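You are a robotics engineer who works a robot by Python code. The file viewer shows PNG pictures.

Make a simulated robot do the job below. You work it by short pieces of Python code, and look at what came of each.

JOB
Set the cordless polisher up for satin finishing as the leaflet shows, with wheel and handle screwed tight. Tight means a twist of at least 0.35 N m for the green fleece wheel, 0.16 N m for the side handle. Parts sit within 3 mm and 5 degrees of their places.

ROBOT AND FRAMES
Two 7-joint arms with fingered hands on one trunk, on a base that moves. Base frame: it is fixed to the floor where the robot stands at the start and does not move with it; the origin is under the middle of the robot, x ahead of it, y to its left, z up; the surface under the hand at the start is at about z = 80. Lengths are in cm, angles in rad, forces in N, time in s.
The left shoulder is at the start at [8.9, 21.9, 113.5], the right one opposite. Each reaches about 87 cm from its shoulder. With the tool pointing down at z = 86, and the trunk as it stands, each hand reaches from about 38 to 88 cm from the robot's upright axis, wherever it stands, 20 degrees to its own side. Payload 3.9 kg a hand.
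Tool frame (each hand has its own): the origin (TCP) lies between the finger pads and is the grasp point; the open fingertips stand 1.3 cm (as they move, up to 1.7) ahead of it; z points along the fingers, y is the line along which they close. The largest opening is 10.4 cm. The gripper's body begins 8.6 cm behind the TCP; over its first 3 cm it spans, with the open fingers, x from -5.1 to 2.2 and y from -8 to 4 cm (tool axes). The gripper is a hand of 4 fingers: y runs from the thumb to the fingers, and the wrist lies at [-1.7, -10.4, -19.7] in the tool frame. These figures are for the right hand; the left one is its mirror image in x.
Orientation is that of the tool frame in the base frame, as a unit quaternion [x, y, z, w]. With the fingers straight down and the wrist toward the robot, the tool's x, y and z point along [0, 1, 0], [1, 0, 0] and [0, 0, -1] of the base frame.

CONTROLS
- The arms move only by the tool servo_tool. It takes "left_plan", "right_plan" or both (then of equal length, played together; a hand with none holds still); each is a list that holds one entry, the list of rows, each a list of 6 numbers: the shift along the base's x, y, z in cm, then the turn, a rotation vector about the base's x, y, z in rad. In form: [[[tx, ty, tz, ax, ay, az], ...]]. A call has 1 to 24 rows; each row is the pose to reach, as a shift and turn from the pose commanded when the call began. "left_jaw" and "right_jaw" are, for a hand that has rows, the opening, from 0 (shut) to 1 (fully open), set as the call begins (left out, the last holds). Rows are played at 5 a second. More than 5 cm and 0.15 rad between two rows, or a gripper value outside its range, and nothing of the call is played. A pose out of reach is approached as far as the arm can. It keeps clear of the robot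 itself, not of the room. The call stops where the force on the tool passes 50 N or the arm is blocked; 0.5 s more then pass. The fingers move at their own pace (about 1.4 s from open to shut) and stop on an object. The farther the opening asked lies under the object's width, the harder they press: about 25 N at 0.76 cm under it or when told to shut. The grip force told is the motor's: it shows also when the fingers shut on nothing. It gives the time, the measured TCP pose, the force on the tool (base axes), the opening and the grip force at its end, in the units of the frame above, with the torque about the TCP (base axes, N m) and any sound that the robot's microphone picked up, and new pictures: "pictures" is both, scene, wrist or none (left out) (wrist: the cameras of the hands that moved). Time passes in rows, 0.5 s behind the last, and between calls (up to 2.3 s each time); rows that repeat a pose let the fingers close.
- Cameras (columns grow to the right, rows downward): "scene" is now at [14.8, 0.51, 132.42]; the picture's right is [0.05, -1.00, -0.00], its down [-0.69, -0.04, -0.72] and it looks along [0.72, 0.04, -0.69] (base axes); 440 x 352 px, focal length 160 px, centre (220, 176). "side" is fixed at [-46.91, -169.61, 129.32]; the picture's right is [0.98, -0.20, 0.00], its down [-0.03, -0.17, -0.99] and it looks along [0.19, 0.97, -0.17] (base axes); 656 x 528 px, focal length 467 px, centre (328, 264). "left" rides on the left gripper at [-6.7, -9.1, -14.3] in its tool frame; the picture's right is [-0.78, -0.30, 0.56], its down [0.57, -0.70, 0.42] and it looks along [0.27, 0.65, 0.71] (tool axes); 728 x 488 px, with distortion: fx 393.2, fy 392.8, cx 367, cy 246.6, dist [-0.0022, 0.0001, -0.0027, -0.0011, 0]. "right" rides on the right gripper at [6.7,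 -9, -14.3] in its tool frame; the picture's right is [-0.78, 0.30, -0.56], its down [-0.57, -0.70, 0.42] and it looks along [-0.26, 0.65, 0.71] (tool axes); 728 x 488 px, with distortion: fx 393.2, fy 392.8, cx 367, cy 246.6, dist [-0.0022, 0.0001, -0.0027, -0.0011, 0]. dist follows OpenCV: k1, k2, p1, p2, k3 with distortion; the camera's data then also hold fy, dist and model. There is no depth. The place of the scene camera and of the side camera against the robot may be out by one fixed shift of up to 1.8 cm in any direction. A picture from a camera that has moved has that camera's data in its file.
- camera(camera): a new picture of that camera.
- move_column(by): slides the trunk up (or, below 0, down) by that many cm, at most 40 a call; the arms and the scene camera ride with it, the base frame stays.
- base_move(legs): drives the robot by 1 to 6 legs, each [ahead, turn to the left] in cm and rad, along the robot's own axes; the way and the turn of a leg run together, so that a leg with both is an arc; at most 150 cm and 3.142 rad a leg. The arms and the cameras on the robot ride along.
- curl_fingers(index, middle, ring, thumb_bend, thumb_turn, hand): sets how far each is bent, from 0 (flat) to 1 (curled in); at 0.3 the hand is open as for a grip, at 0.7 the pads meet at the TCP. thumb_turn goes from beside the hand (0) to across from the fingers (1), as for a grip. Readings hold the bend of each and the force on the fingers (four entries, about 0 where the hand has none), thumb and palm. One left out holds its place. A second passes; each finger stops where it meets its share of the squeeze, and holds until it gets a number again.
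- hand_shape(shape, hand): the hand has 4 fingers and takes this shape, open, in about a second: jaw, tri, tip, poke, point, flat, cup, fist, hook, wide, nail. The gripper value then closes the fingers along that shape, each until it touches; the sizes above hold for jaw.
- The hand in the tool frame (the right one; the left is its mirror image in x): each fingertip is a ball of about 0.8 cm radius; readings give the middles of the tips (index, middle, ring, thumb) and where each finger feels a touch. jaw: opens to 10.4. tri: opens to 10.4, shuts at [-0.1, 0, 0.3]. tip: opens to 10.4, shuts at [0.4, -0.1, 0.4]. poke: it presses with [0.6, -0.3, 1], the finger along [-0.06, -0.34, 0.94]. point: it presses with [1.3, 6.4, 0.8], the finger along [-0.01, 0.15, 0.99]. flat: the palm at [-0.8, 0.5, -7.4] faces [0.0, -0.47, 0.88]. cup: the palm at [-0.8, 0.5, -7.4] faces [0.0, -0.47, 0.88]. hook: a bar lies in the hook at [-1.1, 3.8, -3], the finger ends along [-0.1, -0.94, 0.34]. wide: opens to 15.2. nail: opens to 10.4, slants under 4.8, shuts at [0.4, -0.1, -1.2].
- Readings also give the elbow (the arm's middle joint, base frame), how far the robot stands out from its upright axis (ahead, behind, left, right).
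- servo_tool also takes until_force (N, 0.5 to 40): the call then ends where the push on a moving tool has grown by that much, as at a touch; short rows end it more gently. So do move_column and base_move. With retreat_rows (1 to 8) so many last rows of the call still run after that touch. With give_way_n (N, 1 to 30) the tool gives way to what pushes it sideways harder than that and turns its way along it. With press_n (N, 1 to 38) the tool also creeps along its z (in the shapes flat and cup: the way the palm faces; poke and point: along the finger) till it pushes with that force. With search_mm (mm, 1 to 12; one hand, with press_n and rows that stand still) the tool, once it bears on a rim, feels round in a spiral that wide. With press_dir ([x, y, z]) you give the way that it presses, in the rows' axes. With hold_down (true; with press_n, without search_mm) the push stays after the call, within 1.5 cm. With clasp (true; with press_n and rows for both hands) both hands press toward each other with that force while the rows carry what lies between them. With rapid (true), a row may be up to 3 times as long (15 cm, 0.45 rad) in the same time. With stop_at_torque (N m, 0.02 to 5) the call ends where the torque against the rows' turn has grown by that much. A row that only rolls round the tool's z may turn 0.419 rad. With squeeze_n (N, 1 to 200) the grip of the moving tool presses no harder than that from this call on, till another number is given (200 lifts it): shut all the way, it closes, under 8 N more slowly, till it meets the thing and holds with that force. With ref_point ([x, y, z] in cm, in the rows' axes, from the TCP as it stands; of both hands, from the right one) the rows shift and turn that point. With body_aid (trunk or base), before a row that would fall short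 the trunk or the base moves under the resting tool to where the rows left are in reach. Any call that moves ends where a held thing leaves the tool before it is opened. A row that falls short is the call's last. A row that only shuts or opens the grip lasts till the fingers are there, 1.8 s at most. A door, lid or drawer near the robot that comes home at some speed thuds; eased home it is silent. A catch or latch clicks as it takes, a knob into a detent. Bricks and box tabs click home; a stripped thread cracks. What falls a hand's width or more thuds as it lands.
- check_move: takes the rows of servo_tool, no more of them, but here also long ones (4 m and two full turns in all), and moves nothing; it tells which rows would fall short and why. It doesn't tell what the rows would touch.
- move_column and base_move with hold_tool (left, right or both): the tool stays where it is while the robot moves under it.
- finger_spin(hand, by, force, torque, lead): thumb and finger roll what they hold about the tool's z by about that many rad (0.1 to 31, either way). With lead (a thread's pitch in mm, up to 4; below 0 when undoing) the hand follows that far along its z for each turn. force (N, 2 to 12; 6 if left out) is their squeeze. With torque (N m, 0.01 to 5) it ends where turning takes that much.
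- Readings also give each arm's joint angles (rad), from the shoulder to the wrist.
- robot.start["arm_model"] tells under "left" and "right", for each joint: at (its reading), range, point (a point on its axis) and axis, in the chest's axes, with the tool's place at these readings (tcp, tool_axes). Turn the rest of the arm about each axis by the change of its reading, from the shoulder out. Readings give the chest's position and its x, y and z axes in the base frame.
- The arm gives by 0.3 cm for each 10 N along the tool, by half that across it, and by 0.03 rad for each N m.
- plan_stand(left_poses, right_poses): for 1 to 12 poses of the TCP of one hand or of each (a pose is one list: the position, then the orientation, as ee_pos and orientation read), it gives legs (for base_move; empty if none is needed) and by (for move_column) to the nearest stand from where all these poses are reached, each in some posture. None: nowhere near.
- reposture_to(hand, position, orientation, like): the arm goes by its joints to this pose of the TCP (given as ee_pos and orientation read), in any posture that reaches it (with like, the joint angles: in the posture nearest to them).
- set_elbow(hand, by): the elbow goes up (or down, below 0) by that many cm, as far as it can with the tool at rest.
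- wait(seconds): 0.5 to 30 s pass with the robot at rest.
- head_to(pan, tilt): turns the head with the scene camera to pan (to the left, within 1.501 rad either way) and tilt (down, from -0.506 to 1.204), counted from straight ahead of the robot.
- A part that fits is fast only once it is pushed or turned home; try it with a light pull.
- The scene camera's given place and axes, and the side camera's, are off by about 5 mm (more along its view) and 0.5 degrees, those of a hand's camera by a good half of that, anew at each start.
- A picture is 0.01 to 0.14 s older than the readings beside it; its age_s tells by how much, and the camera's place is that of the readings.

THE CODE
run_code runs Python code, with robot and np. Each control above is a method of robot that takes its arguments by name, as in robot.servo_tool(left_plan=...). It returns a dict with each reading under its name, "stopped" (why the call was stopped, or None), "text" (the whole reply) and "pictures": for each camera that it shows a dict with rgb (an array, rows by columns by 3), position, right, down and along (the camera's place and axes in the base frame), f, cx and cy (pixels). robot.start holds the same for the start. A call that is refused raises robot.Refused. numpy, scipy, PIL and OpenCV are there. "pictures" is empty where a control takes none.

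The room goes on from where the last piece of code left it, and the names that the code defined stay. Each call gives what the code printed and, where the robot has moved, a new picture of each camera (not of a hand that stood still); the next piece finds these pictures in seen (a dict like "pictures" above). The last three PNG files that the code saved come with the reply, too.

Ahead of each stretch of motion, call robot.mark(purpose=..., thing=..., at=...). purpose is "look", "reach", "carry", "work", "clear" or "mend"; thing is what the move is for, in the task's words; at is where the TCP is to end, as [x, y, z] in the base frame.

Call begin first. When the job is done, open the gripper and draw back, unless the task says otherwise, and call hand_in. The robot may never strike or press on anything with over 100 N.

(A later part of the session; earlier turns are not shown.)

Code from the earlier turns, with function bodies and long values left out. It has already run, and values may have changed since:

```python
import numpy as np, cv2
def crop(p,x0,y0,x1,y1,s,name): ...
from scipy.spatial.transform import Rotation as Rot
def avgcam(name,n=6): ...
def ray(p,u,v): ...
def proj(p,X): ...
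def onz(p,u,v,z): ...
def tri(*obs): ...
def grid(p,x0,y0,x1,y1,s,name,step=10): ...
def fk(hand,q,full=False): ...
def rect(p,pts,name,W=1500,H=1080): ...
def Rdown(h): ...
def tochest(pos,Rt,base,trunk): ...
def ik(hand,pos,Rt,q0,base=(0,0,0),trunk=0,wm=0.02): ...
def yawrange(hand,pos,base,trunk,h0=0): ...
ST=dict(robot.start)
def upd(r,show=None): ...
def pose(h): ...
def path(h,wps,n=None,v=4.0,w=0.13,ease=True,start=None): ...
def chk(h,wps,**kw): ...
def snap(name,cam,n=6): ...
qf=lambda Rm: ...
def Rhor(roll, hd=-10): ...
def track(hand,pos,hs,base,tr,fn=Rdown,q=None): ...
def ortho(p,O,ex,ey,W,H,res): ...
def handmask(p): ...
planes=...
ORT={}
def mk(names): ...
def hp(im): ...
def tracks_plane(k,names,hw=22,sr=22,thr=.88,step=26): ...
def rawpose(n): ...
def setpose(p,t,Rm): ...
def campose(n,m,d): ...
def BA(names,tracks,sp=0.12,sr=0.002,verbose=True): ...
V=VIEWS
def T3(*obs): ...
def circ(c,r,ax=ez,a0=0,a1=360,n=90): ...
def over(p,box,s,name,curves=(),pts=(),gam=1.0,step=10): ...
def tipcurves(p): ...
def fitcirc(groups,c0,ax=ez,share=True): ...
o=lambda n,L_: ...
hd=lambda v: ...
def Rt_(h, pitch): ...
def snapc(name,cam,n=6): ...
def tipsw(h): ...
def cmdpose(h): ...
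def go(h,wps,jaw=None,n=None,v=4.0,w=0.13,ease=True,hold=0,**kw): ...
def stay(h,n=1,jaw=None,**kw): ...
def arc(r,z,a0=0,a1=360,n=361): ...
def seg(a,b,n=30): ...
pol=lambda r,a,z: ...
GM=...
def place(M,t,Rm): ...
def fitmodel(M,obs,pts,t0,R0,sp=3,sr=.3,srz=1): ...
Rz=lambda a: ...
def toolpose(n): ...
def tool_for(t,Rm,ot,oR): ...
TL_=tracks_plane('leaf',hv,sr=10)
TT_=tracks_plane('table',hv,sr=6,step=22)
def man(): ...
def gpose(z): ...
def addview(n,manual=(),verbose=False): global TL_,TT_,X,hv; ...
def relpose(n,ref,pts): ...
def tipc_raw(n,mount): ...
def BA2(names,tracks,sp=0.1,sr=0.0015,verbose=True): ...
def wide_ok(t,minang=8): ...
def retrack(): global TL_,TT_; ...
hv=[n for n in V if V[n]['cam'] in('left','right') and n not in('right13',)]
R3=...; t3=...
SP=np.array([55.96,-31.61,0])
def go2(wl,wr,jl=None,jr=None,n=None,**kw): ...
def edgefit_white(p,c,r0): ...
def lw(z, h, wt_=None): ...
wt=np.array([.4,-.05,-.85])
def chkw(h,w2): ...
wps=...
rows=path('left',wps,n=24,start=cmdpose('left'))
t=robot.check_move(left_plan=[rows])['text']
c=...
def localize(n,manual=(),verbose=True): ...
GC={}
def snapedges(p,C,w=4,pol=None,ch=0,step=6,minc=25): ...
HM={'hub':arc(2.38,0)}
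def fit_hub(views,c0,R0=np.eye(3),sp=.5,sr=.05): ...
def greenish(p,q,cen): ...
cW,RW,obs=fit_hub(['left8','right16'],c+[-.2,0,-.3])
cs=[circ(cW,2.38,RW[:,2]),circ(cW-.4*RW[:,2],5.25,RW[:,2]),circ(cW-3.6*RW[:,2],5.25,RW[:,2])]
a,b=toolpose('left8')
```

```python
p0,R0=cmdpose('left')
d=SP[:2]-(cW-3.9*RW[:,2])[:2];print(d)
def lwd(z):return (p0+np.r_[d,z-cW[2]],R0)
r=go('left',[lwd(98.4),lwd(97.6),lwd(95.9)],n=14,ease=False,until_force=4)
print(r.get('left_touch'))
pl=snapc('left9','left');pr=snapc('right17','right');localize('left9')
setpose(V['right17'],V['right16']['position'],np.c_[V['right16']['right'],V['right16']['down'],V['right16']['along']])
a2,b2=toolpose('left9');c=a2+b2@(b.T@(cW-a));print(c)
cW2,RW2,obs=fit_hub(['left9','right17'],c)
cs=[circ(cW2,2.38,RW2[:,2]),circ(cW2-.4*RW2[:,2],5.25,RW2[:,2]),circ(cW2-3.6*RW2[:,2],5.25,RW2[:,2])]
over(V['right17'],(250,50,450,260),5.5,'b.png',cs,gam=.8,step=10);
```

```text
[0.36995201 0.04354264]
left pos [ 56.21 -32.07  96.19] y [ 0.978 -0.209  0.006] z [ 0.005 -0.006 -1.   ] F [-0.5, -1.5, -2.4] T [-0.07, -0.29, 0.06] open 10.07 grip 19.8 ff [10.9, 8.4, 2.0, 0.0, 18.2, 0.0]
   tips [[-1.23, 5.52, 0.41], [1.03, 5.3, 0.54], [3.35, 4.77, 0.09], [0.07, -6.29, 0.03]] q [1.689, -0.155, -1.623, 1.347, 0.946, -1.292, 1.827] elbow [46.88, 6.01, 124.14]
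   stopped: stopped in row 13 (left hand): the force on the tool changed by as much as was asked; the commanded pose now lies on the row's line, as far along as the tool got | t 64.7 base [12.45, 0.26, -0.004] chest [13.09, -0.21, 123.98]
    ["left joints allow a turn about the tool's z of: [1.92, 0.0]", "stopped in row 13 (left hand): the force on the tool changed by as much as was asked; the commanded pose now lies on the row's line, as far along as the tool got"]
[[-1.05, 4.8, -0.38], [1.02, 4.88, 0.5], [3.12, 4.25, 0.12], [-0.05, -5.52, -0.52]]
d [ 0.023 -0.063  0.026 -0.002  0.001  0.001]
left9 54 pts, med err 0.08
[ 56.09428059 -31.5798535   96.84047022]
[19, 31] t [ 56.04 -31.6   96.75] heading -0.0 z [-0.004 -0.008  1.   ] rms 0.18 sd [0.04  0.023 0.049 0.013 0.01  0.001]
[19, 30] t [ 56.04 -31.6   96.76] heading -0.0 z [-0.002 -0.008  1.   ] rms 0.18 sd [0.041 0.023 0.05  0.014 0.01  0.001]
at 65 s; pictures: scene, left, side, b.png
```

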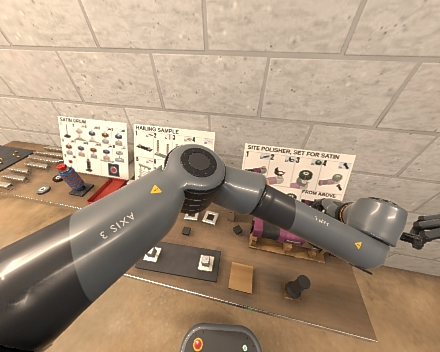

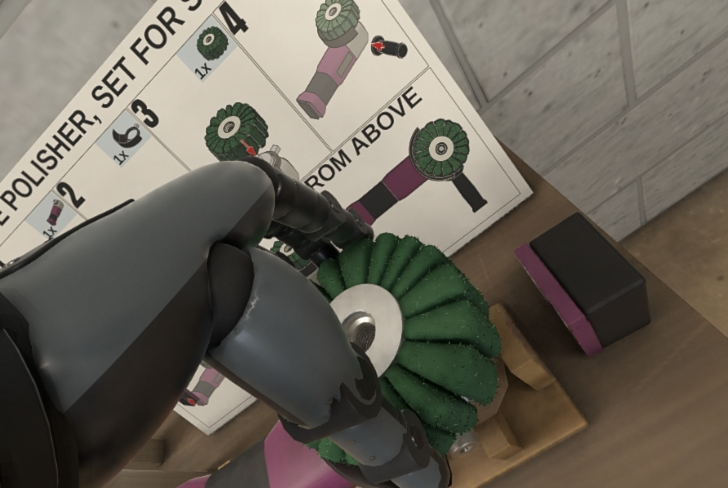

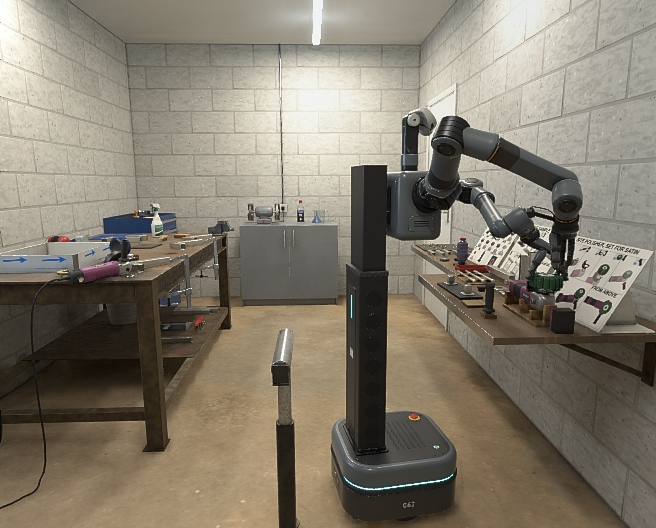

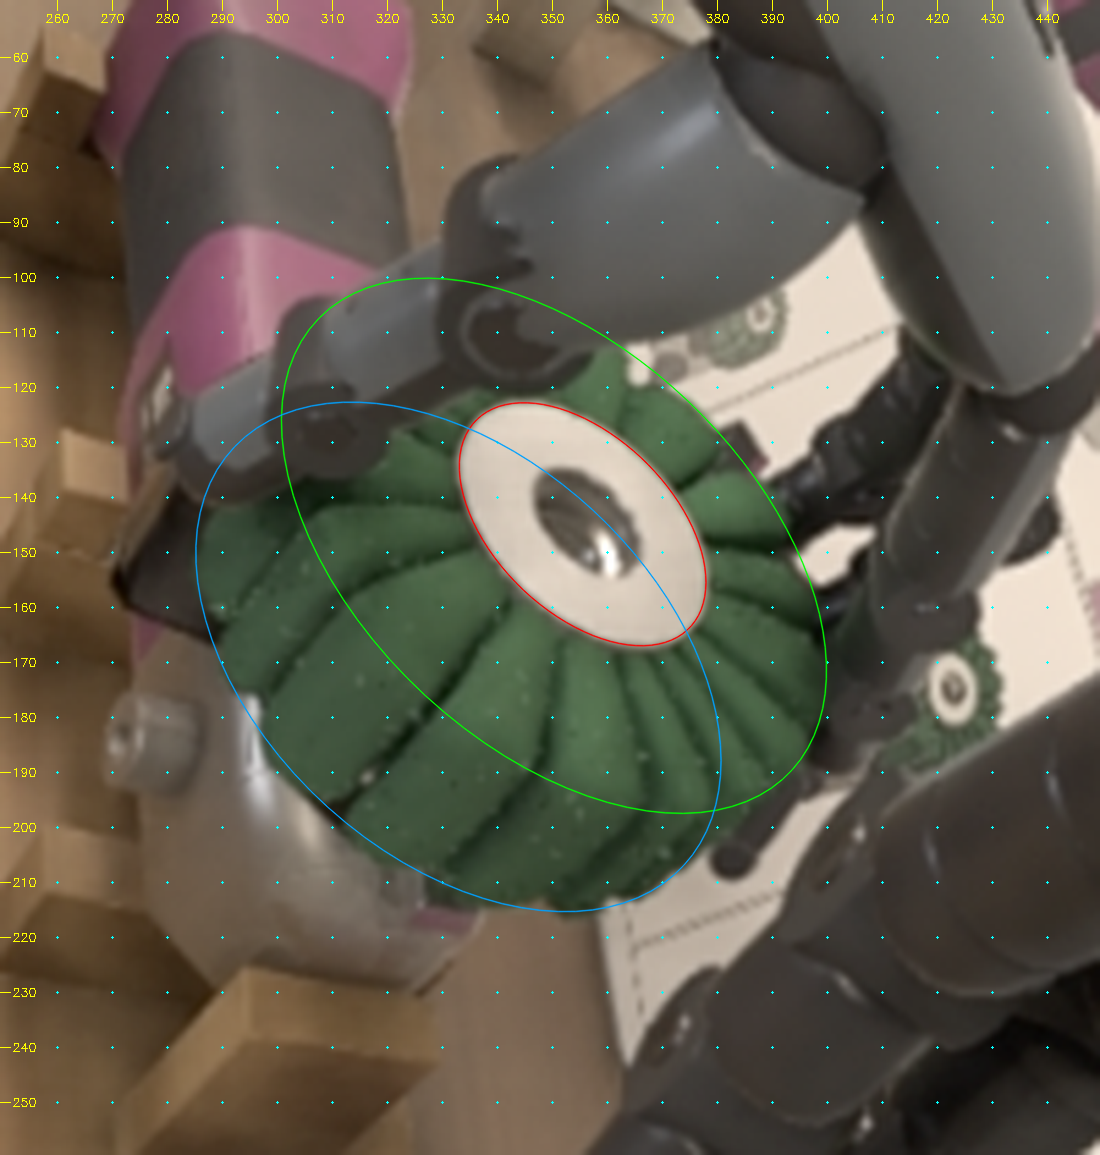

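```python
robot.mark(purpose='work',thing='green fleece wheel',at=[56,-31.6,95.4])
wt=b2.T@(cW2-a2);print(wt)
def turn(h,ang,ref,n=None,axis=(0,0,1),dz=0,step=.145,**kw):
    n=n or int(np.ceil(abs(ang)/step));ax=np.array(axis,float)
    rows=[[float(x) for x in np.r_[ax*dz*(i+1)/n,ax*ang*(i+1)/n]] for i in range(n)]
    a={h+'_plan':[rows]}
    if ref is not None:a['ref_point']=[float(x) for x in ref]
    if kw.pop('check',False):print(robot.check_move(**a)['text']);return
    if 'jaw' in kw:a[h+'_jaw']=kw.pop('jaw')
    return upd(robot.servo_tool(**a,**kw),h)
p0,R0=cmdpose('left');ref=R0@np.r_[wt[:2],0];print(p0+ref)
turn('left',-np.radians(112),ref,check=True)
r=turn('left',-np.radians(112),ref,press_n=3,stop_at_torque=0.3)
print(r.get('left_touch'),r.get('left_mean force'))
def still(n,ref_):setpose(V[n],V[ref_]['position'],np.c_[V[ref_]['right'],V[ref_]['down'],V[ref_]['along']])
pl=snapc('left10','left');pr=snapc('right18','right');localize('left10');still('right18','right16')
cW3,RW3,obs=fit_hub(['left10','right18'],cW2)
over(V['right18'],(250,50,450,260),5.5,'b.png',[circ(cW3,2.38,RW3[:,2])]+place(GM,t3,R3)[4:8],gam=.8,step=10);
```

```text
[ 0.44196385 -0.23471997 -0.51502547]
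[ 56.16970883 -31.41723284  96.10339981]
every row is in reach
left fingertips at the last pose, as now bent (base frame): [[51.6, -35.3, 95.7], [53.5, -36.5, 95.6], [55.8, -37.3, 96.0], [59.1, -26.2, 96.1]]
left pos [ 55.43 -31.58  96.22] y [-0.555 -0.832  0.003] z [-0.004 -0.001 -1.   ] F [-2.6, -1.2, 1.9] T [-0.17, 0.11, 0.08] open 10.14 grip 19.9 ff [10.8, 9.1, 1.9, 0.0, 16.8, 0.0]
   tips [[-1.23, 5.52, 0.41], [1.09, 5.42, 0.44], [3.33, 4.87, 0.06], [0.07, -6.29, 0.03]] q [1.511, -0.15, -1.244, 0.929, 1.895, -1.105, -0.951] elbow [46.96, 7.53, 120.95]
   stopped: None | t 68.0 base [12.45, 0.26, -0.004] chest [13.06, -0.21, 123.98]
    ["left joints allow a turn about the tool's z of: [0.0, -1.92]"]
[[-0.95, 4.8, -0.39], [1.0, 5.06, 0.61], [3.05, 4.35, 0.14], [0.02, -5.52, -0.4]] None
d [ 0.125  0.035 -0.065  0.    -0.001  0.   ]
left10 5 pts, med err 0.33
[18, 9] t [ 56.   -31.57  96.68] heading 0.0 z [-0.012  0.008  1.   ] rms 0.34 sd [0.017 0.027 0.04  0.013 0.021 0.001]
[19, 10] t [ 56.   -31.57  96.68] heading 0.0 z [-0.015  0.007  1.   ] rms 0.31 sd [0.016 0.026 0.039 0.013 0.021 0.001]
at 68 s; pictures: scene, left, side, b.png
```

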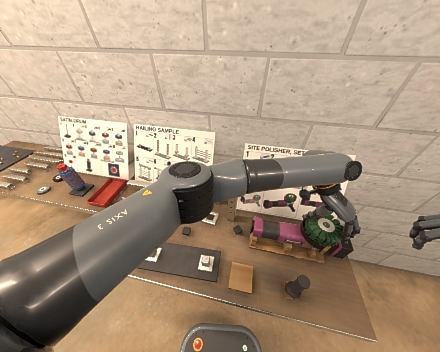

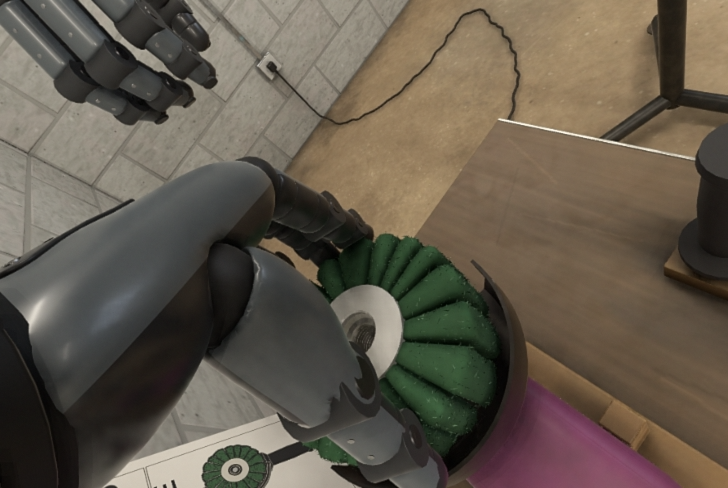

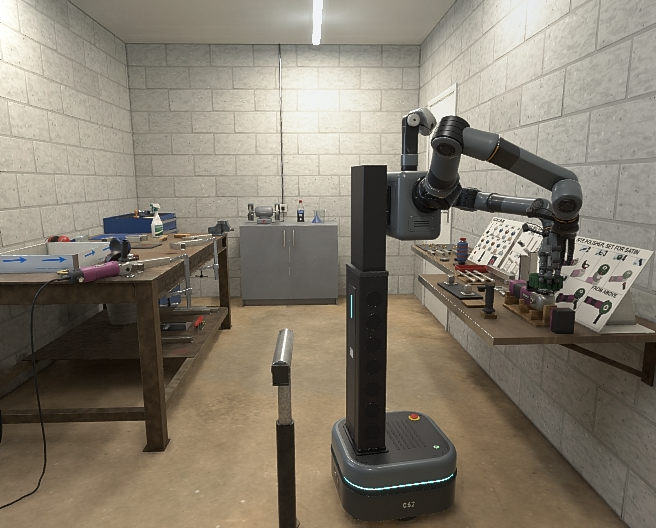

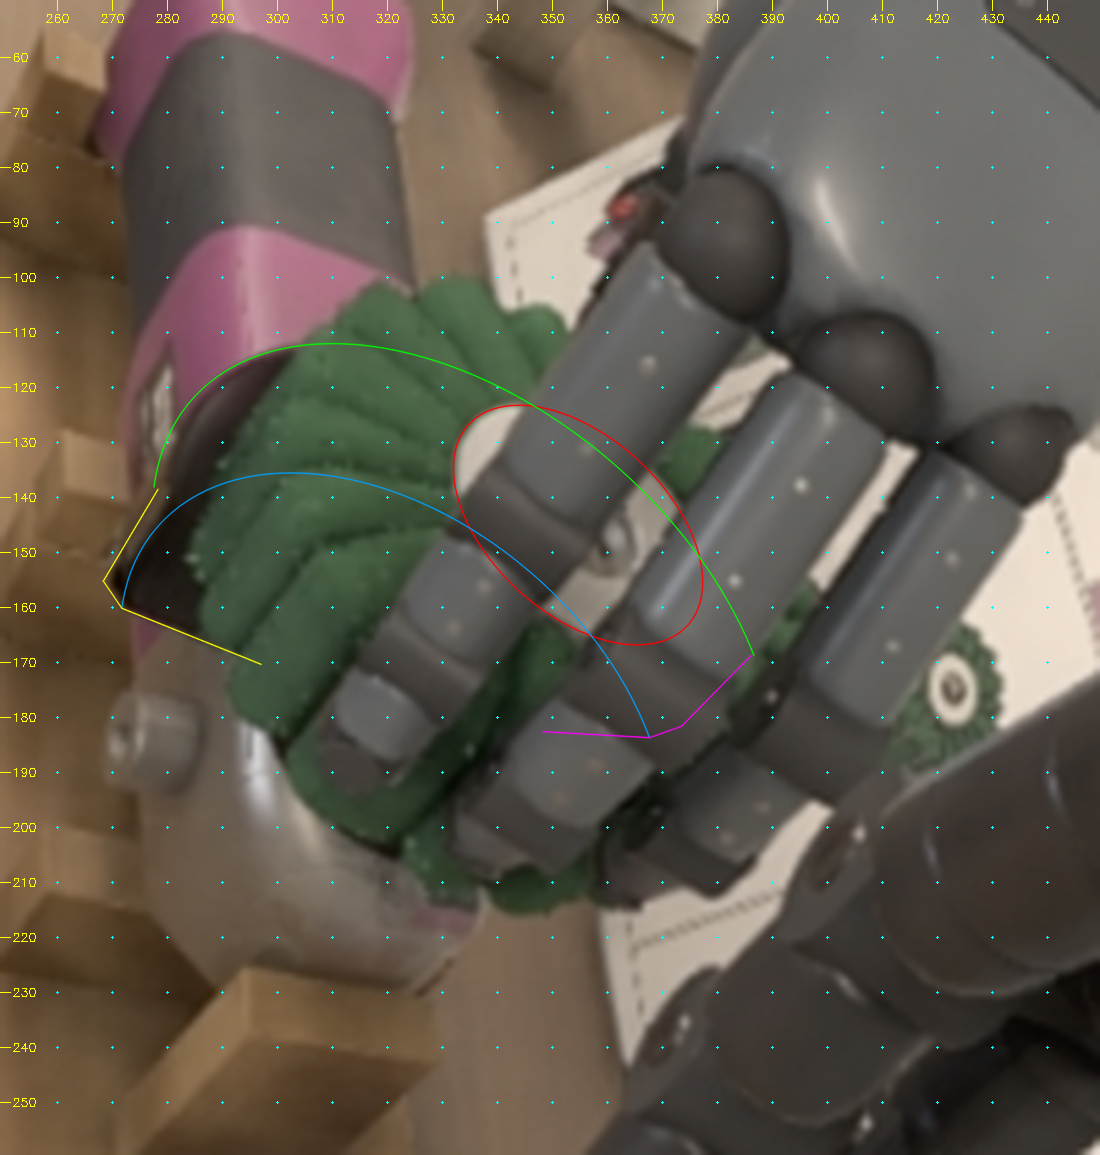

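```python
RC=np.array([-.45,-.2,0])   # wheel axis in the right tool frame
def rw(z,h):
    Rm=Rdown(h);return SP+[0,0,z]-Rm@RC,Rm
q=ST['right_joint angles'];B=(13.1,0,0)
for hs in([50,80,110,140,170,200,220],[170,120,60,0,-40,-80,-100,-120,-140]):
    for h in hs:
        for i in range(2):q,e,m,W=ik('right',*rw(95.8,h),q,B,12)
        print(h,q.round(2),round(e,2),round(m,2),W[3].round())
p0,R0=cmdpose('left')
wl=[(p0+[0,0,3.5],R0),(p0+[-2,10,7],Rdown(-105)),((50,-5,103),Rdown(-85)),((50,16,100),Rdown(-75))]
pr0,Rr0=cmdpose('right')
wr=[(pr0+[1,0,0],Rdown(80)),((52,-43,103),Rdown(125)),rw(100,165)]
go2(wl,wr,check=True,n=20)
```

```text
50 [ 0.38  1.99 -0.77  2.33  2.02 -0.43 -0.56] 0.0 0.19 [ 22. -49. 135.]
80 [-0.07  1.53 -0.08  2.1   2.01 -1.09 -1.05] 0.0 0.41 [ 22. -51. 123.]
110 [ 0.24  1.38 -0.29  1.95  2.02 -1.5  -1.44] 0.0 0.51 [ 27. -50. 119.]
140 [ 0.76  1.45 -0.87  1.87  2.13 -1.63 -1.88] 0.0 0.38 [ 33. -49. 124.]
170 [ 1.15  1.4  -1.32  1.87  2.08 -1.72 -2.28] 0.0 0.28 [ 37. -47. 127.]
200 [ 1.35  1.35 -1.57  1.97  1.91 -1.77 -2.63] 0.0 0.24 [ 39. -45. 129.]
220 [ 1.44  1.35 -1.69  2.08  1.75 -1.77 -2.86] 0.0 0.14 [ 39. -45. 131.]
170 [ 1.25  1.41 -1.44  1.87  2.11 -1.69 -2.3 ] 0.0 0.32 [ 37. -47. 129.]
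120 [ 0.65  1.54 -0.79  1.91  2.2  -1.42 -1.67] 0.0 0.58 [ 30. -50. 125.]
60 [ 0.45  1.93 -0.79  2.25  2.19 -0.57 -0.85] 0.0 0.26 [ 23. -50. 134.]
0 [ 0.18  2.02 -0.84  2.49  0.38 -0.57  1.59] 0.0 0.02 [ 22. -49. 135.]
-40 [ 0.04  1.48 -0.53  2.51  0.47 -1.49  1.82] 0.0 0.01 [ 23. -51. 120.]
-80 [ 0.87  1.48 -1.26  2.42  0.93 -1.82  2.6 ] 0.0 0.09 [ 33. -49. 125.]
-100 [ 1.24  1.43 -1.56  2.33  1.25 -1.81  2.94] 0.0 0.06 [ 36. -47. 128.]
-120 [ 0.9   1.32 -1.13  2.2   1.38 -2.01  3.  ] 6.0 0.0 [ 36. -47. 123.]
-140 [ 2.24  0.81 -2.57  2.02  2.29 -1.15  3.  ] 13.11 0.0 [ 44. -29. 145.]
20 left hand would fall short: row 17, 18, 19, 20 (row 17: joint 3, 4 at its end (1 is at the shoulder); short by 1.0 cm and 0.017 rad; another posture of the arm reaches the last pose; with body_aid the robot looks for a place from which the rows are in reach)
left fingertips at the last pose, as now bent (base frame): [[50.3, 10.4, 99.6], [52.5, 11.0, 99.5], [54.6, 12.2, 99.9], [48.4, 22.1, 100.1]]
right fingertips at the last pose, as now bent (base frame): [[52.5, -32.1, 99.7], [53.0, -30.1, 99.7], [53.6, -28.1, 100.1], [58.7, -32.8, 99.8]]
at 68 s; pictures: scene, side
```

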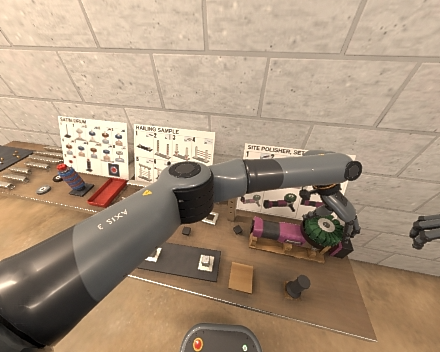

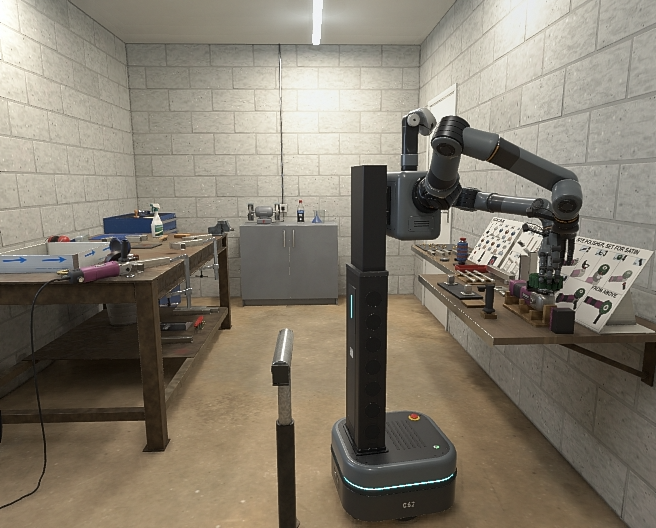

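```python
wl=[(p0+[0,0,3.5],R0),(p0+[-1,10,7],Rdown(-105)),((52.5,-5,102.5),Rdown(-90)),((54,13,98),Rdown(-80))]
sl,sr_=cmdpose('left'),cmdpose('right')
n=20
rl=path('left',wl,n-3,start=sl);rl=[[0.]*6]*3+rl
rr=path('right',wr,n-5,start=sr_);rr=[[0.]*6]*5+rr
t=robot.check_move(left_plan=[rl],right_plan=[rr])['text'];print(t)
if t.startswith('every'):
    robot.mark(purpose='reach',thing='green fleece wheel',at=[56,-31.6,96])
    upd(robot.servo_tool(left_plan=[rl],right_plan=[rr],left_jaw=.8,right_jaw=.8),'both')
    upd(robot.move_column(by=12,hold_tool='both'),'both')
    pl=snapc('left11','left');pr=snapc('right19','right')
    chkw('right',[rw(96,h) for h in [165,185,200,215]+list(range(200,-131,-20))])
```

```text
every row is in reach
left fingertips at the last pose, as now bent (base frame): [[53.8, 7.4, 97.6], [56.0, 7.8, 97.5], [58.2, 8.8, 97.9], [52.9, 19.2, 98.1]]
right fingertips at the last pose, as now bent (base frame): [[52.5, -32.1, 99.7], [53.0, -30.1, 99.7], [53.6, -28.1, 100.1], [58.7, -32.8, 99.8]]
Traceback (most recent call last):
  File "code51", line 10, in <module>
    upd(robot.servo_tool(left_plan=[rl],right_plan=[rr],left_jaw=.8,right_jaw=.8),'both')
        ~~~~~~~~~~~~~~~~^^^^^^^^^^^^^^^^^^^^^^^^^^^^^^^^^^^^^^^^^^^^^^^^^^^^^^^^^
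Refused: row 8 steps farther than a row can; nothing moved
at 68 s; pictures: scene, side
```

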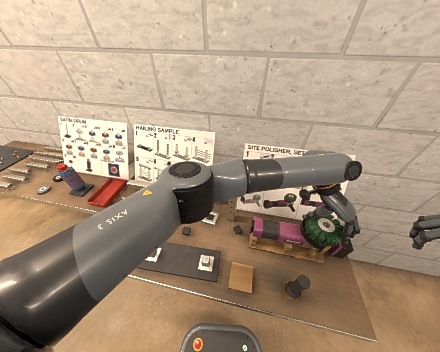

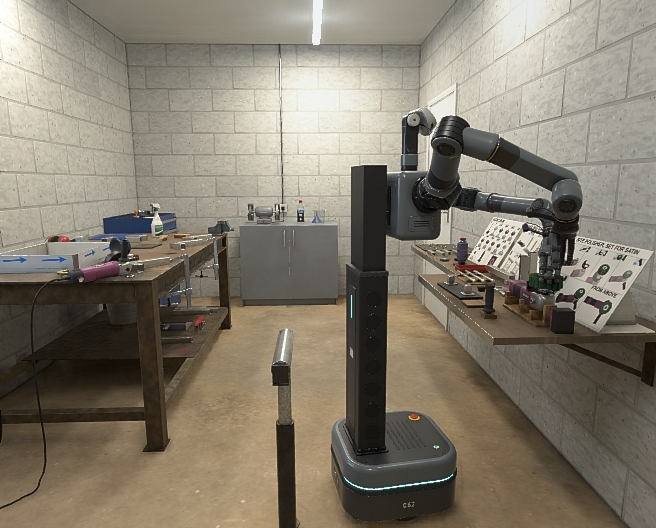

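```python
def maxstep(rows):
    r_=np.array([[0]*6]+rows);Rs=Rot.from_rotvec(r_[:,3:]);return np.linalg.norm(np.diff(r_[:,:3],axis=0),axis=1).max().round(2),(Rs[1:]*Rs[:-1].inv()).magnitude().max().round(3)
rl=[[0.]*6]*3+path('left',wl,18,start=sl);rl+=[rl[-1]]*3
rr=[[0.]*6]*5+path('right',wr,19,start=sr_)
print(maxstep(rl),maxstep(rr))
t=robot.check_move(left_plan=[rl],right_plan=[rr])['text'];print(t)
if t.startswith('every'):
    upd(robot.servo_tool(left_plan=[rl],right_plan=[rr],left_jaw=.8,right_jaw=.8),'both')
    upd(robot.move_column(by=12,hold_tool='both'),'both')
    pl=snapc('left11','left');pr=snapc('right19','right')
    chkw('right',[rw(96,h) for h in [165,185,200,215]+list(range(200,-131,-20))])
```

```text
(np.float64(3.84), np.float64(0.093)) (np.float64(2.26), np.float64(0.117))
every row is in reach
left fingertips at the last pose, as now bent (base frame): [[53.8, 7.4, 97.6], [56.0, 7.8, 97.5], [58.2, 8.8, 97.9], [52.9, 19.2, 98.1]]
right fingertips at the last pose, as now bent (base frame): [[52.5, -32.1, 99.7], [53.0, -30.1, 99.7], [53.6, -28.1, 100.1], [58.7, -32.8, 99.8]]
left pos [54.17 13.01 97.96] y [ 0.175 -0.985 -0.004] z [ 0.002  0.004 -1.   ] F [-0.3, 0.3, -0.8] T [-0.01, 0.01, 0.02] open 12.1 grip 0.1 ff [0.0, 0.0, 0.1, 0.0, 0.1, 0.1]
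   tips [[-1.28, 6.83, -0.36], [1.12, 6.92, -0.19], [3.65, 6.73, -0.57], [0.03, -6.93, -0.4]] q [1.314, 1.588, -1.531, 2.449, 1.754, -0.611, -0.424] elbow [32.86, 48.65, 131.04]
right pos [ 55.56 -31.97 100.11] y [-0.967  0.254  0.001] z [-0.002 -0.001 -1.   ] F [0.8, 0.4, -0.3] T [-0.03, 0.02, 0.01] open 12.19 grip 0.0 ff [0.0, 0.0, 0.0, 0.1, 0.0, 0.0]
   tips [[1.32, 6.77, -0.31], [-1.13, 6.74, -0.08], [-3.64, 6.78, -0.52], [0.05, -6.86, -0.39]] q [1.206, 1.466, -1.278, 1.899, 2.175, -1.768, -2.194] elbow [35.79, -47.44, 129.12]
   stopped: None | t 74.8 base [12.45, 0.26, -0.004] chest [13.21, -0.05, 124.12]
    ["left joints allow a turn about the tool's z of: [3.316, -0.175]", "right joints allow a turn about the tool's z of: [2.094, -1.047]"]
left pos [54.17 13.18 97.75] y [ 0.175 -0.985 -0.004] z [-0.     0.004 -1.   ] F [0.3, 0.1, 0.0] T [-0.02, -0.02, 0.01] open 12.1 grip 0.1 ff [0.0, 0.0, 0.0, 0.0, 0.0, 0.0]
   tips [[-1.28, 6.83, -0.36], [1.12, 6.92, -0.19], [3.65, 6.73, -0.57], [0.03, -6.93, -0.4]] q [1.141, 1.379, -1.716, 2.276, 1.398, -0.408, -0.344] elbow [36.73, 47.29, 136.85]
right pos [ 55.5  -31.94  99.94] y [-0.967  0.257  0.   ] z [ 0.  0. -1.] F [0.7, -0.1, 0.1] T [0.0, -0.01, -0.02] open 12.19 grip 0.1 ff [0.1, 0.0, 0.0, 0.0, 0.0, 0.0]
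   tips [[1.32, 6.77, -0.31], [-1.13, 6.74, -0.08], [-3.64, 6.78, -0.52], [0.05, -6.86, -0.39]] q [1.063, 1.312, -1.389, 1.782, 2.005, -1.581, -2.278] elbow [38.11, -46.23, 135.93]
   stopped: None | t 77.1 base [12.45, 0.26, -0.004] chest [13.23, 0.07, 135.78]
[165, -175, -160, -145, -160, 180, 160, 140, 120, 100, 80, 60, 40, 20, 0, -20, -40, -60, -80, -100, -120] right hand would fall short: row 16, 17, 18, 19, 20, 21 (row 16: joint 7 at its end (1 is at the shoulder); short by 0.1 cm and 1.658 rad; another posture of the arm reaches the last pose; with body_aid the robot looks for a place from which the rows are in reach)
at 77 s; pictures: scene, right, left, side
```

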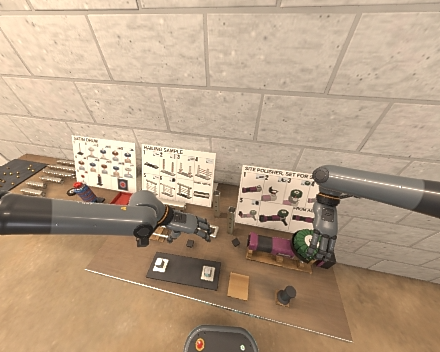

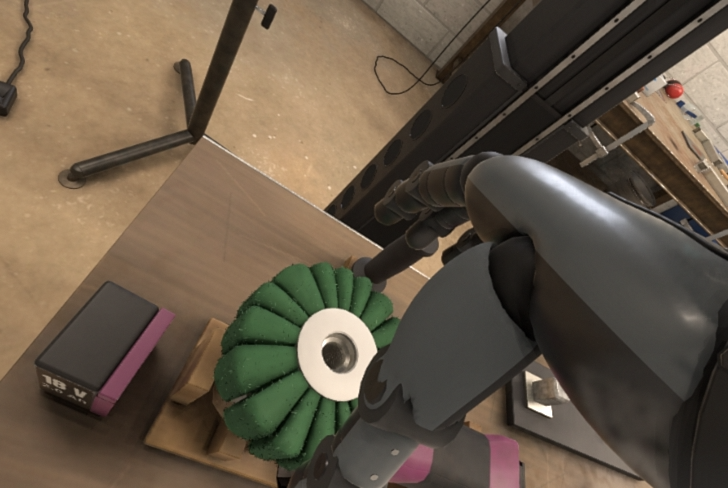

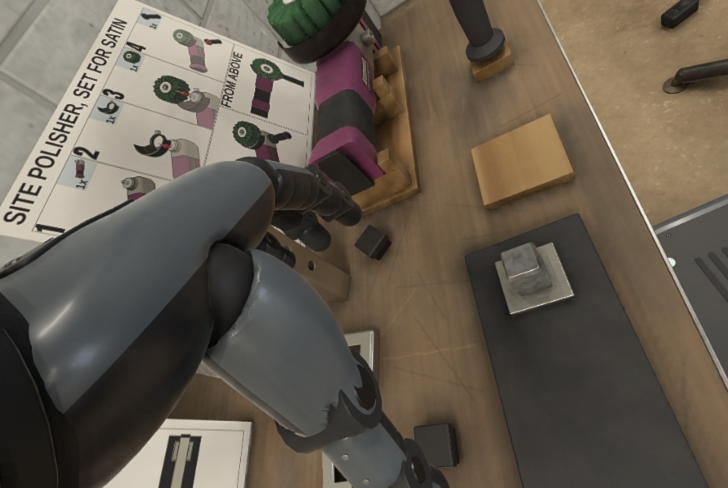

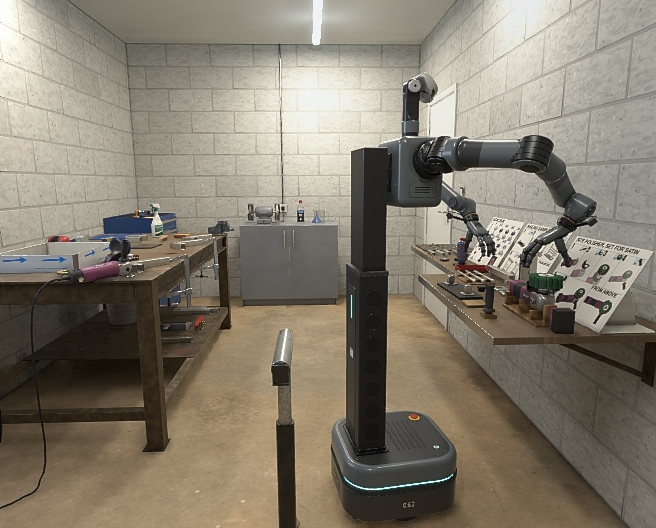

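```python
localize('left11')
def hubz(n,z0):
    c=SP+[0,0,z0]
    for w in(7,3):
        e=[q for q in snapedges(V[n],HM['hub']+c,w=w,pol=-1,step=8,minc=15) if greenish(V[n],q,proj(V[n],c)[0])]
        import io,contextlib
        with contextlib.redirect_stdout(io.StringIO()):c,Rm=fitmodel(HM,[(n,'hub',e)],[],c,np.eye(3),sp=.3,sr=.002,srz=.001)
    a,b=toolpose(n);loc=b.T@(c-a);p0,R0=cmdpose(V[n]['cam']);print(n,len(e),'hub',c.round(2),'in tool',loc.round(2),'by command',(p0+R0@loc).round(2));return loc
loc=hubz('right19',96.7)
H0=208
def rax(z,h):return SP+[0,0,z],Rdown(h)
r=go('right',[rax(98.2,190),rax(96.1,H0)],jaw=.77)
snapc('right20','right');loc=hubz('right20',96.7)
over(V['right20'],(150,180,500,488),4,'b.png',[circ(SP+[0,0,96.7],2.38)]+place(GM,t3,R3)[4:8],gam=.8,step=20);
```

```text
d [ 0.137  0.09  -0.037 -0.    -0.001  0.001]
left11 159 pts, med err 0.08
right19 35 hub [ 56.06 -31.58  96.79] in tool [-0.51 -0.34  3.21] by command [ 56.08 -31.58  96.89]
right pos [ 55.9  -31.66  96.06] y [-0.882 -0.471  0.001] z [-0.002  0.001 -1.   ] F [-0.5, 0.5, 0.1] T [-0.02, 0.0, -0.04] open 11.88 grip 0.0 ff [0.0, 0.1, 0.1, 0.0, 0.0, 0.0]
   tips [[1.34, 6.54, -0.12], [-1.03, 6.59, -0.01], [-3.55, 6.58, -0.35], [-0.04, -6.72, -0.34]] q [1.066, 1.164, -1.515, 1.848, 1.616, -1.684, -2.723] elbow [40.56, -44.17, 133.45]
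   stopped: None | t 79.1 base [12.45, 0.26, -0.004] chest [13.3, -0.0, 136.04]
    ["right joints allow a turn about the tool's z of: [2.618, -0.524]"]
right20 28 hub [ 56.15 -31.7   96.7 ] in tool [ 0.03 -0.07 -0.69] by command [ 56.03 -31.59  96.75]
at 79 s; pictures: scene, right, side, b.png
```

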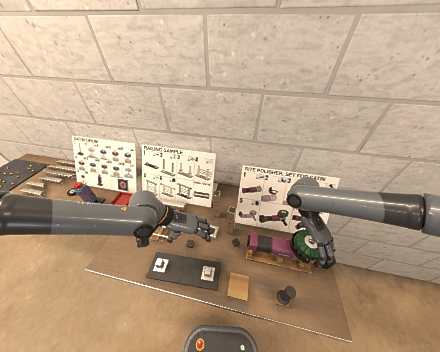

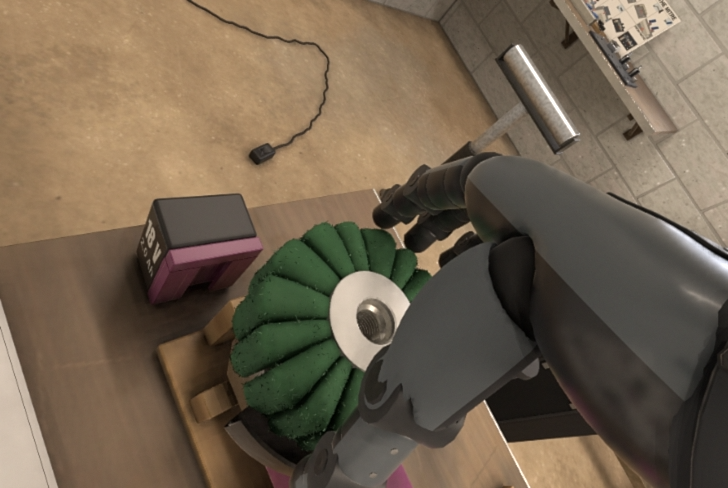

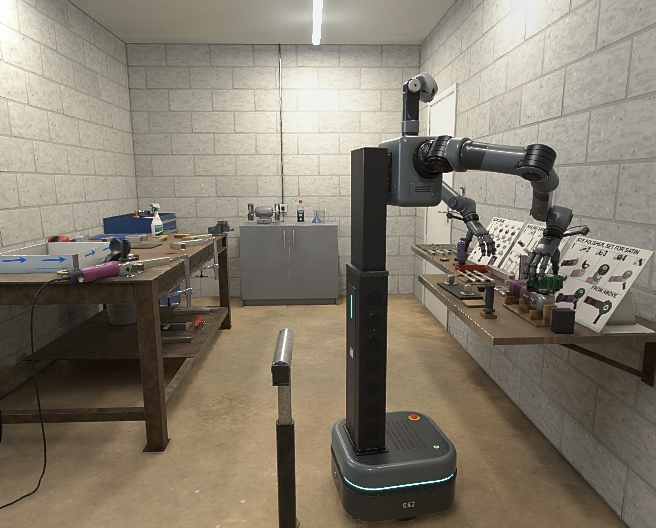

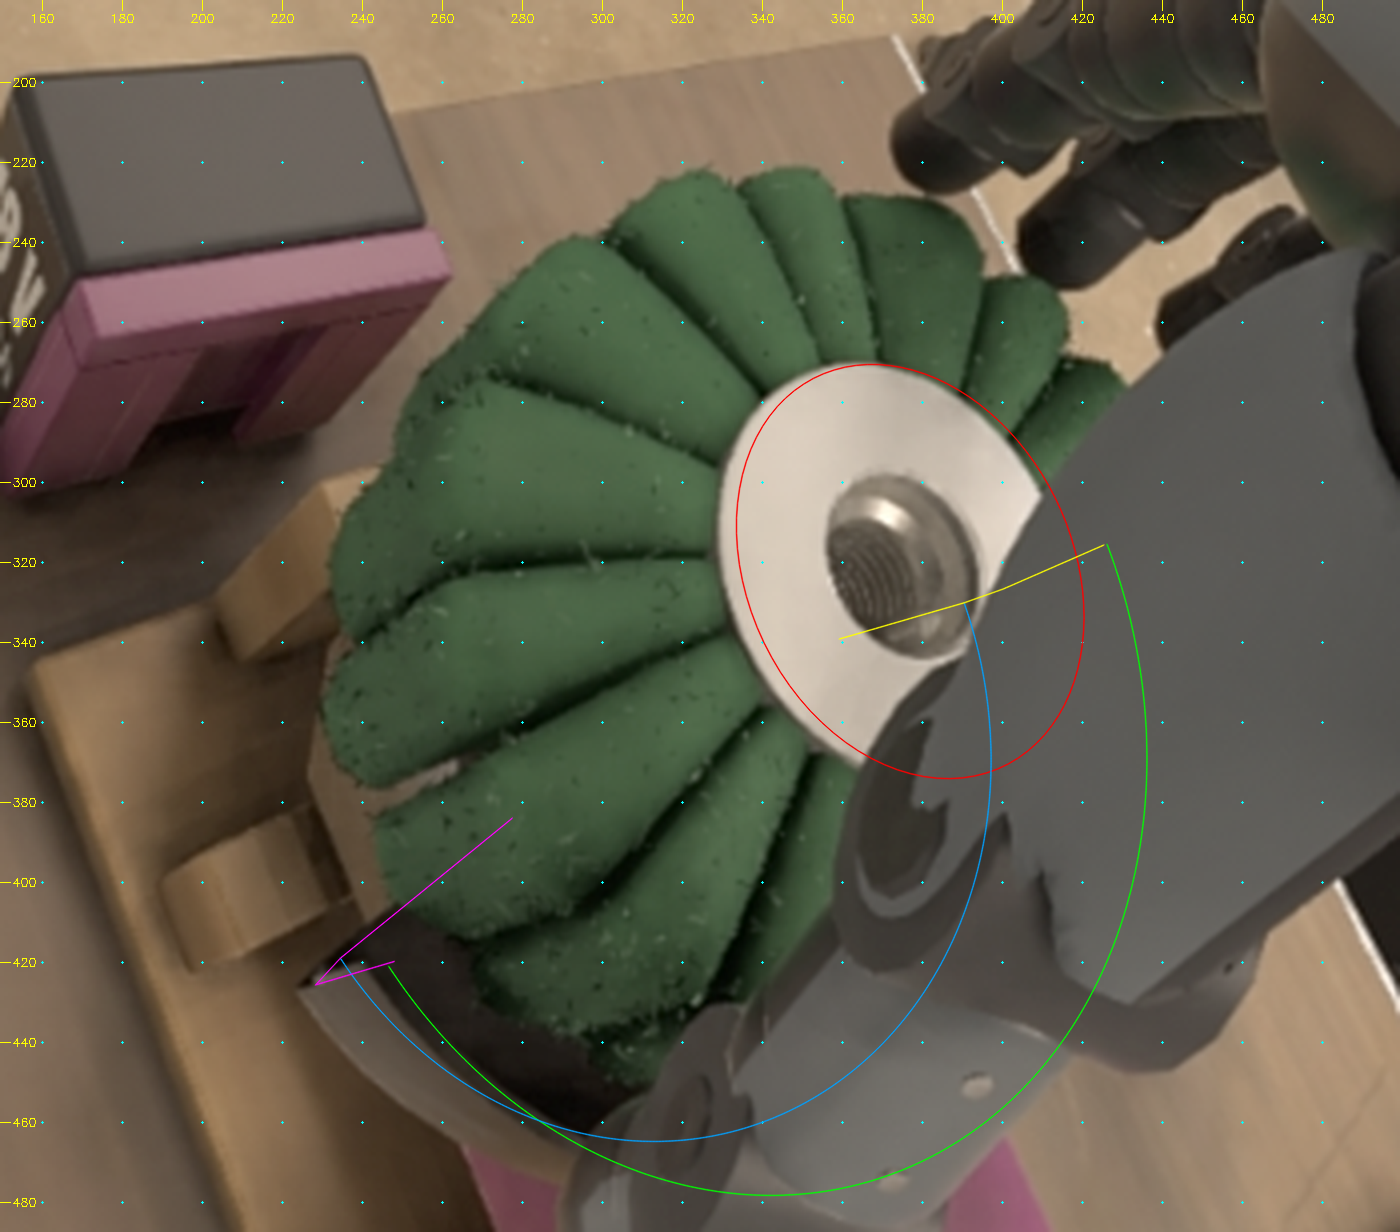

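```python
def rollrows(ang,dz,n,lead0=1,axis=(0,0,1)):
    sp=np.ones(n);sp[0]=sp[-1]=.5;s=np.cumsum(sp)/sp.sum();ax=np.array(axis,float)
    return [[0.]*6]*lead0+[[float(x) for x in np.r_[ax*dz*k,ax*ang*k]] for k in s]
robot.mark(purpose='work',thing='green fleece wheel',at=[56,-31.6,95.4])
ANG=np.radians(188)
rows=rollrows(-ANG,-.1,13);print(maxstep(rows));print(robot.check_move(right_plan=[rows])['text'])
r=upd(robot.servo_tool(right_plan=[rows],right_jaw=.6,squeeze_n=9,stop_at_torque=.25),'right');print(r.get('right_touch'))
snapc('right21','right');loc=hubz('right21',96.6)
```

```text
(np.float64(0.01), np.float64(0.273))
every row is in reach
right fingertips at the last pose, as now bent (base frame): [[61.6, -28.2, 96.1], [62.5, -30.4, 96.0], [63.3, -32.6, 96.3], [49.6, -33.9, 96.3]]
right pos [ 55.86 -31.76  96.23] y [ 0.938  0.345 -0.003] z [-0.003 -0.    -1.   ] F [-2.0, -1.8, 5.4] T [-0.05, 0.14, 0.09] open 12.29 grip 5.9 ff [2.0, 0.9, 0.1, 0.0, 6.0, 0.1]
   tips [[1.24, 5.97, 0.17], [-1.18, 5.97, 0.25], [-3.37, 5.58, 0.07], [-0.03, -6.04, -0.03]] q [0.154, 1.682, -1.028, 2.176, 0.173, -0.326, 1.23] elbow [23.57, -50.89, 136.81]
   stopped: None | t 83.7 base [12.45, 0.26, -0.004] chest [13.07, -0.06, 136.07]
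    ["right joints allow a turn about the tool's z of: [2.269, -0.175]"]
[[1.16, 5.29, -0.3], [-1.19, 5.3, 0.33], None, [-0.08, -4.91, -0.48]]
right21 26 hub [ 55.98 -31.67  96.53] in tool [ 0.05  0.12 -0.51] by command [ 56.04 -31.52  96.49]
at 84 s; pictures: scene, right, side
```

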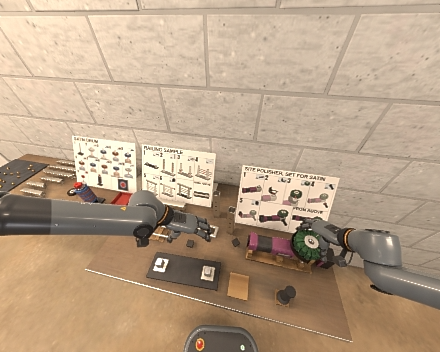

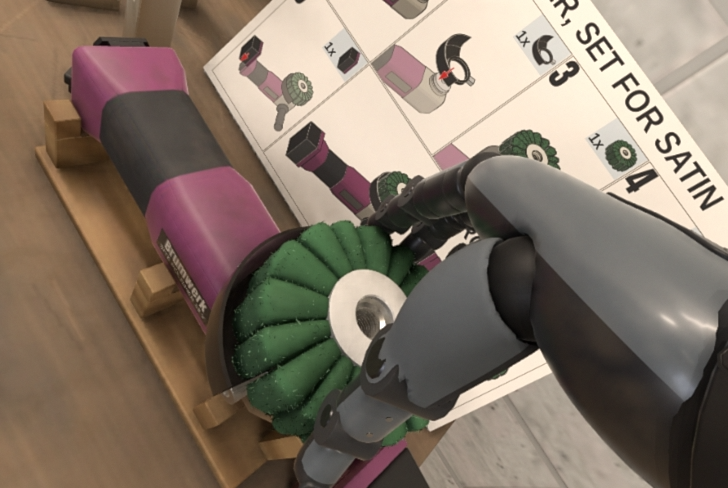

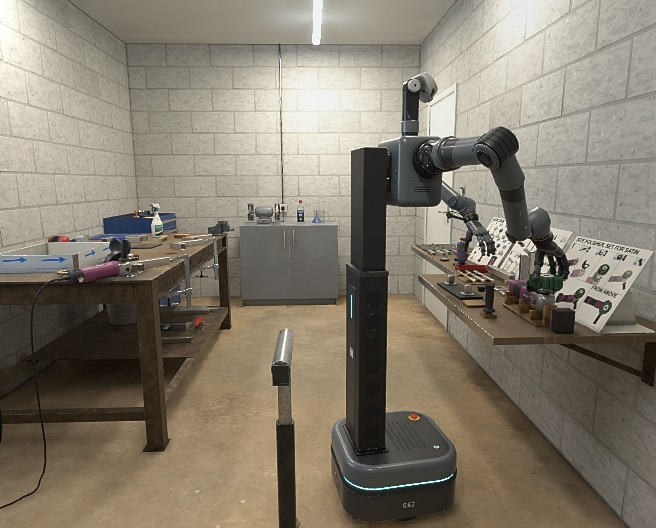

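```python
def brief(r,h='right'):
    upd(r);p,Rr=pose(h);ex=[l for l in r['text'].split('\n') if l.startswith(('heard','stopped')) or 'reach' in l]
    print('t',r['clock'],p,'hd',round(hd(Rr[:,1])),'F',r[h+'_force'],'T',r[h+'_wrist_torque'],'grip',r[h+'_grasp_force'],ex);return r
def back_to(H,z,jaw=.77):
    p0,R0=cmdpose('right');ang=np.radians((H-hd(R0[:,1]))%360);n=max(3,int(np.ceil(ang/.33))+1)
    rows=rollrows(ang,0,n);d=SP+[0.04,0,z]-p0
    for i,rw_ in enumerate(rows[1:]):rw_[:3]=[float(x) for x in d*(i+1)/n]
    return brief(robot.servo_tool(right_plan=[rows],right_jaw=jaw))
zc=96.0;k=21;turned=112+188
for i in range(4):
    back_to(H0,zc+.05)
    k+=1;snapc('right%d'%k,'right',3);hubz('right%d'%k,zc+.65)
    r=brief(robot.servo_tool(right_plan=[rollrows(-ANG,-.1,12)],right_jaw=.6,squeeze_n=9,stop_at_torque=.25))
    if r['stopped']:break
    zc-=.104;turned+=188
print(turned,zc)
```

```text
t 87.8 [ 56.15 -31.59  96.26] hd -153 F [1.4, 1.1, 5.4] T [0.1, -0.15, -0.12] grip 8.6 []
right22 25 hub [ 56.02 -31.58  96.72] in tool [-0.03  0.09 -0.45] by command [ 55.87 -31.64  96.54]
t 91.8 [ 55.83 -31.54  96.13] hd 20 F [-1.9, -0.5, 3.4] T [-0.02, 0.13, 0.07] grip 4.9 []
t 95.8 [ 56.03 -31.5   96.22] hd -153 F [1.2, -0.8, 3.9] T [0.05, -0.16, -0.09] grip 4.9 []
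right23 25 hub [ 56.04 -31.66  96.68] in tool [-0.03  0.06 -0.55] by command [ 55.96 -31.61  96.42]
t 99.9 [ 55.97 -31.69  96.12] hd 20 F [-1.8, -0.5, 5.4] T [-0.06, 0.18, 0.1] grip 4.9 []
t 104.3 [ 56.19 -31.51  96.12] hd -152 F [3.2, 0.1, 4.0] T [-0.01, -0.03, -0.06] grip 5.2 []
right24 24 hub [ 56.12 -31.61  96.68] in tool [-0.02  0.07 -0.62] by command [ 55.94 -31.6   96.54]
t 108.5 [ 55.95 -31.67  96.  ] hd 20 F [-1.0, -0.5, 6.5] T [-0.07, 0.26, 0.11] grip 5.0 []
t 113.8 [ 56.05 -31.6   96.11] hd -153 F [0.2, -0.3, 9.5] T [-0.02, -0.12, -0.08] grip 4.9 []
right25 24 hub [ 55.99 -31.55  96.76] in tool [-0.07  0.03 -0.59] by command [ 55.99 -31.54  96.29]
t 118.0 [ 55.96 -31.56  96.04] hd 20 F [-2.1, 0.4, 6.3] T [-0.01, 0.06, 0.09] grip 5.4 []
1052 95.584
at 118 s; pictures: scene, side
```

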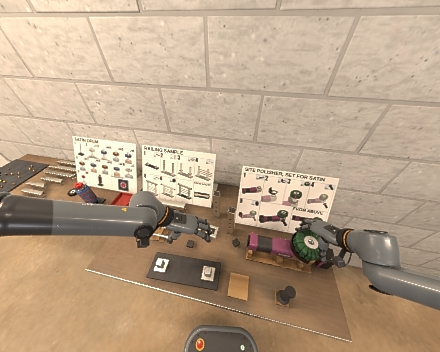

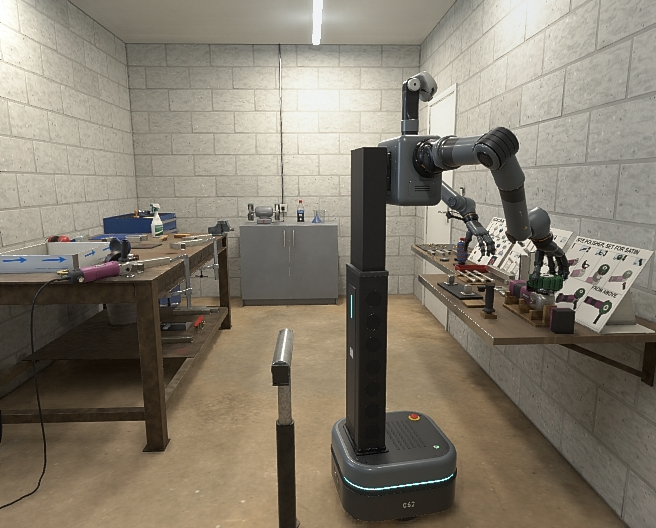

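```python
print(ST['right_opening'],ST['right_fingertips'],ST['right_finger forces'],ST.get('right_touch'))
robot.mark(purpose='mend',thing='green fleece wheel',at=[56,-31.6,96.1])
p0,R0=cmdpose('right')
r=go('right',[(np.r_[p0[:2],96.15],R0)],n=1,hold=2,jaw=.9)
snapc('right26','right',3);hubz('right26',96.65)
```

```text
12.05 [[1.14, 6.11, 0.13], [-1.06, 6.08, 0.34], [-3.37, 5.58, 0.07], [0.01, -6.3, -0.03]] [4.4, 0.2, 0.1, 0.0, 6.6, 0.0] [[1.12, 4.91, -0.64], None, None, [0.12, -5.14, -0.58]]
right pos [ 56.12 -31.59  96.16] y [ 0.939  0.343 -0.   ] z [ 0.    -0.003 -1.   ] F [-0.1, -0.1, -0.1] T [-0.02, 0.02, 0.0] open 13.01 grip 0.0 ff [0.0, 0.1, 0.1, 0.1, 0.0, 0.0]
   tips [[1.38, 7.09, -0.42], [-1.16, 6.95, -0.13], [-3.52, 6.53, -0.23], [0.0, -7.37, -0.8]] q [0.159, 1.672, -1.035, 2.169, 0.152, -0.332, 1.244] elbow [23.24, -51.09, 136.93]
   stopped: None | t 119.0 base [12.45, 0.26, -0.004] chest [13.16, -0.14, 136.28]
    ["right joints allow a turn about the tool's z of: [2.269, -0.175]"]
right26 27 hub [ 56.04 -31.63  96.55] in tool [ 0.05 -0.11 -0.44] by command [ 55.89 -31.52  96.72]
at 119 s; pictures: scene, right, side
```

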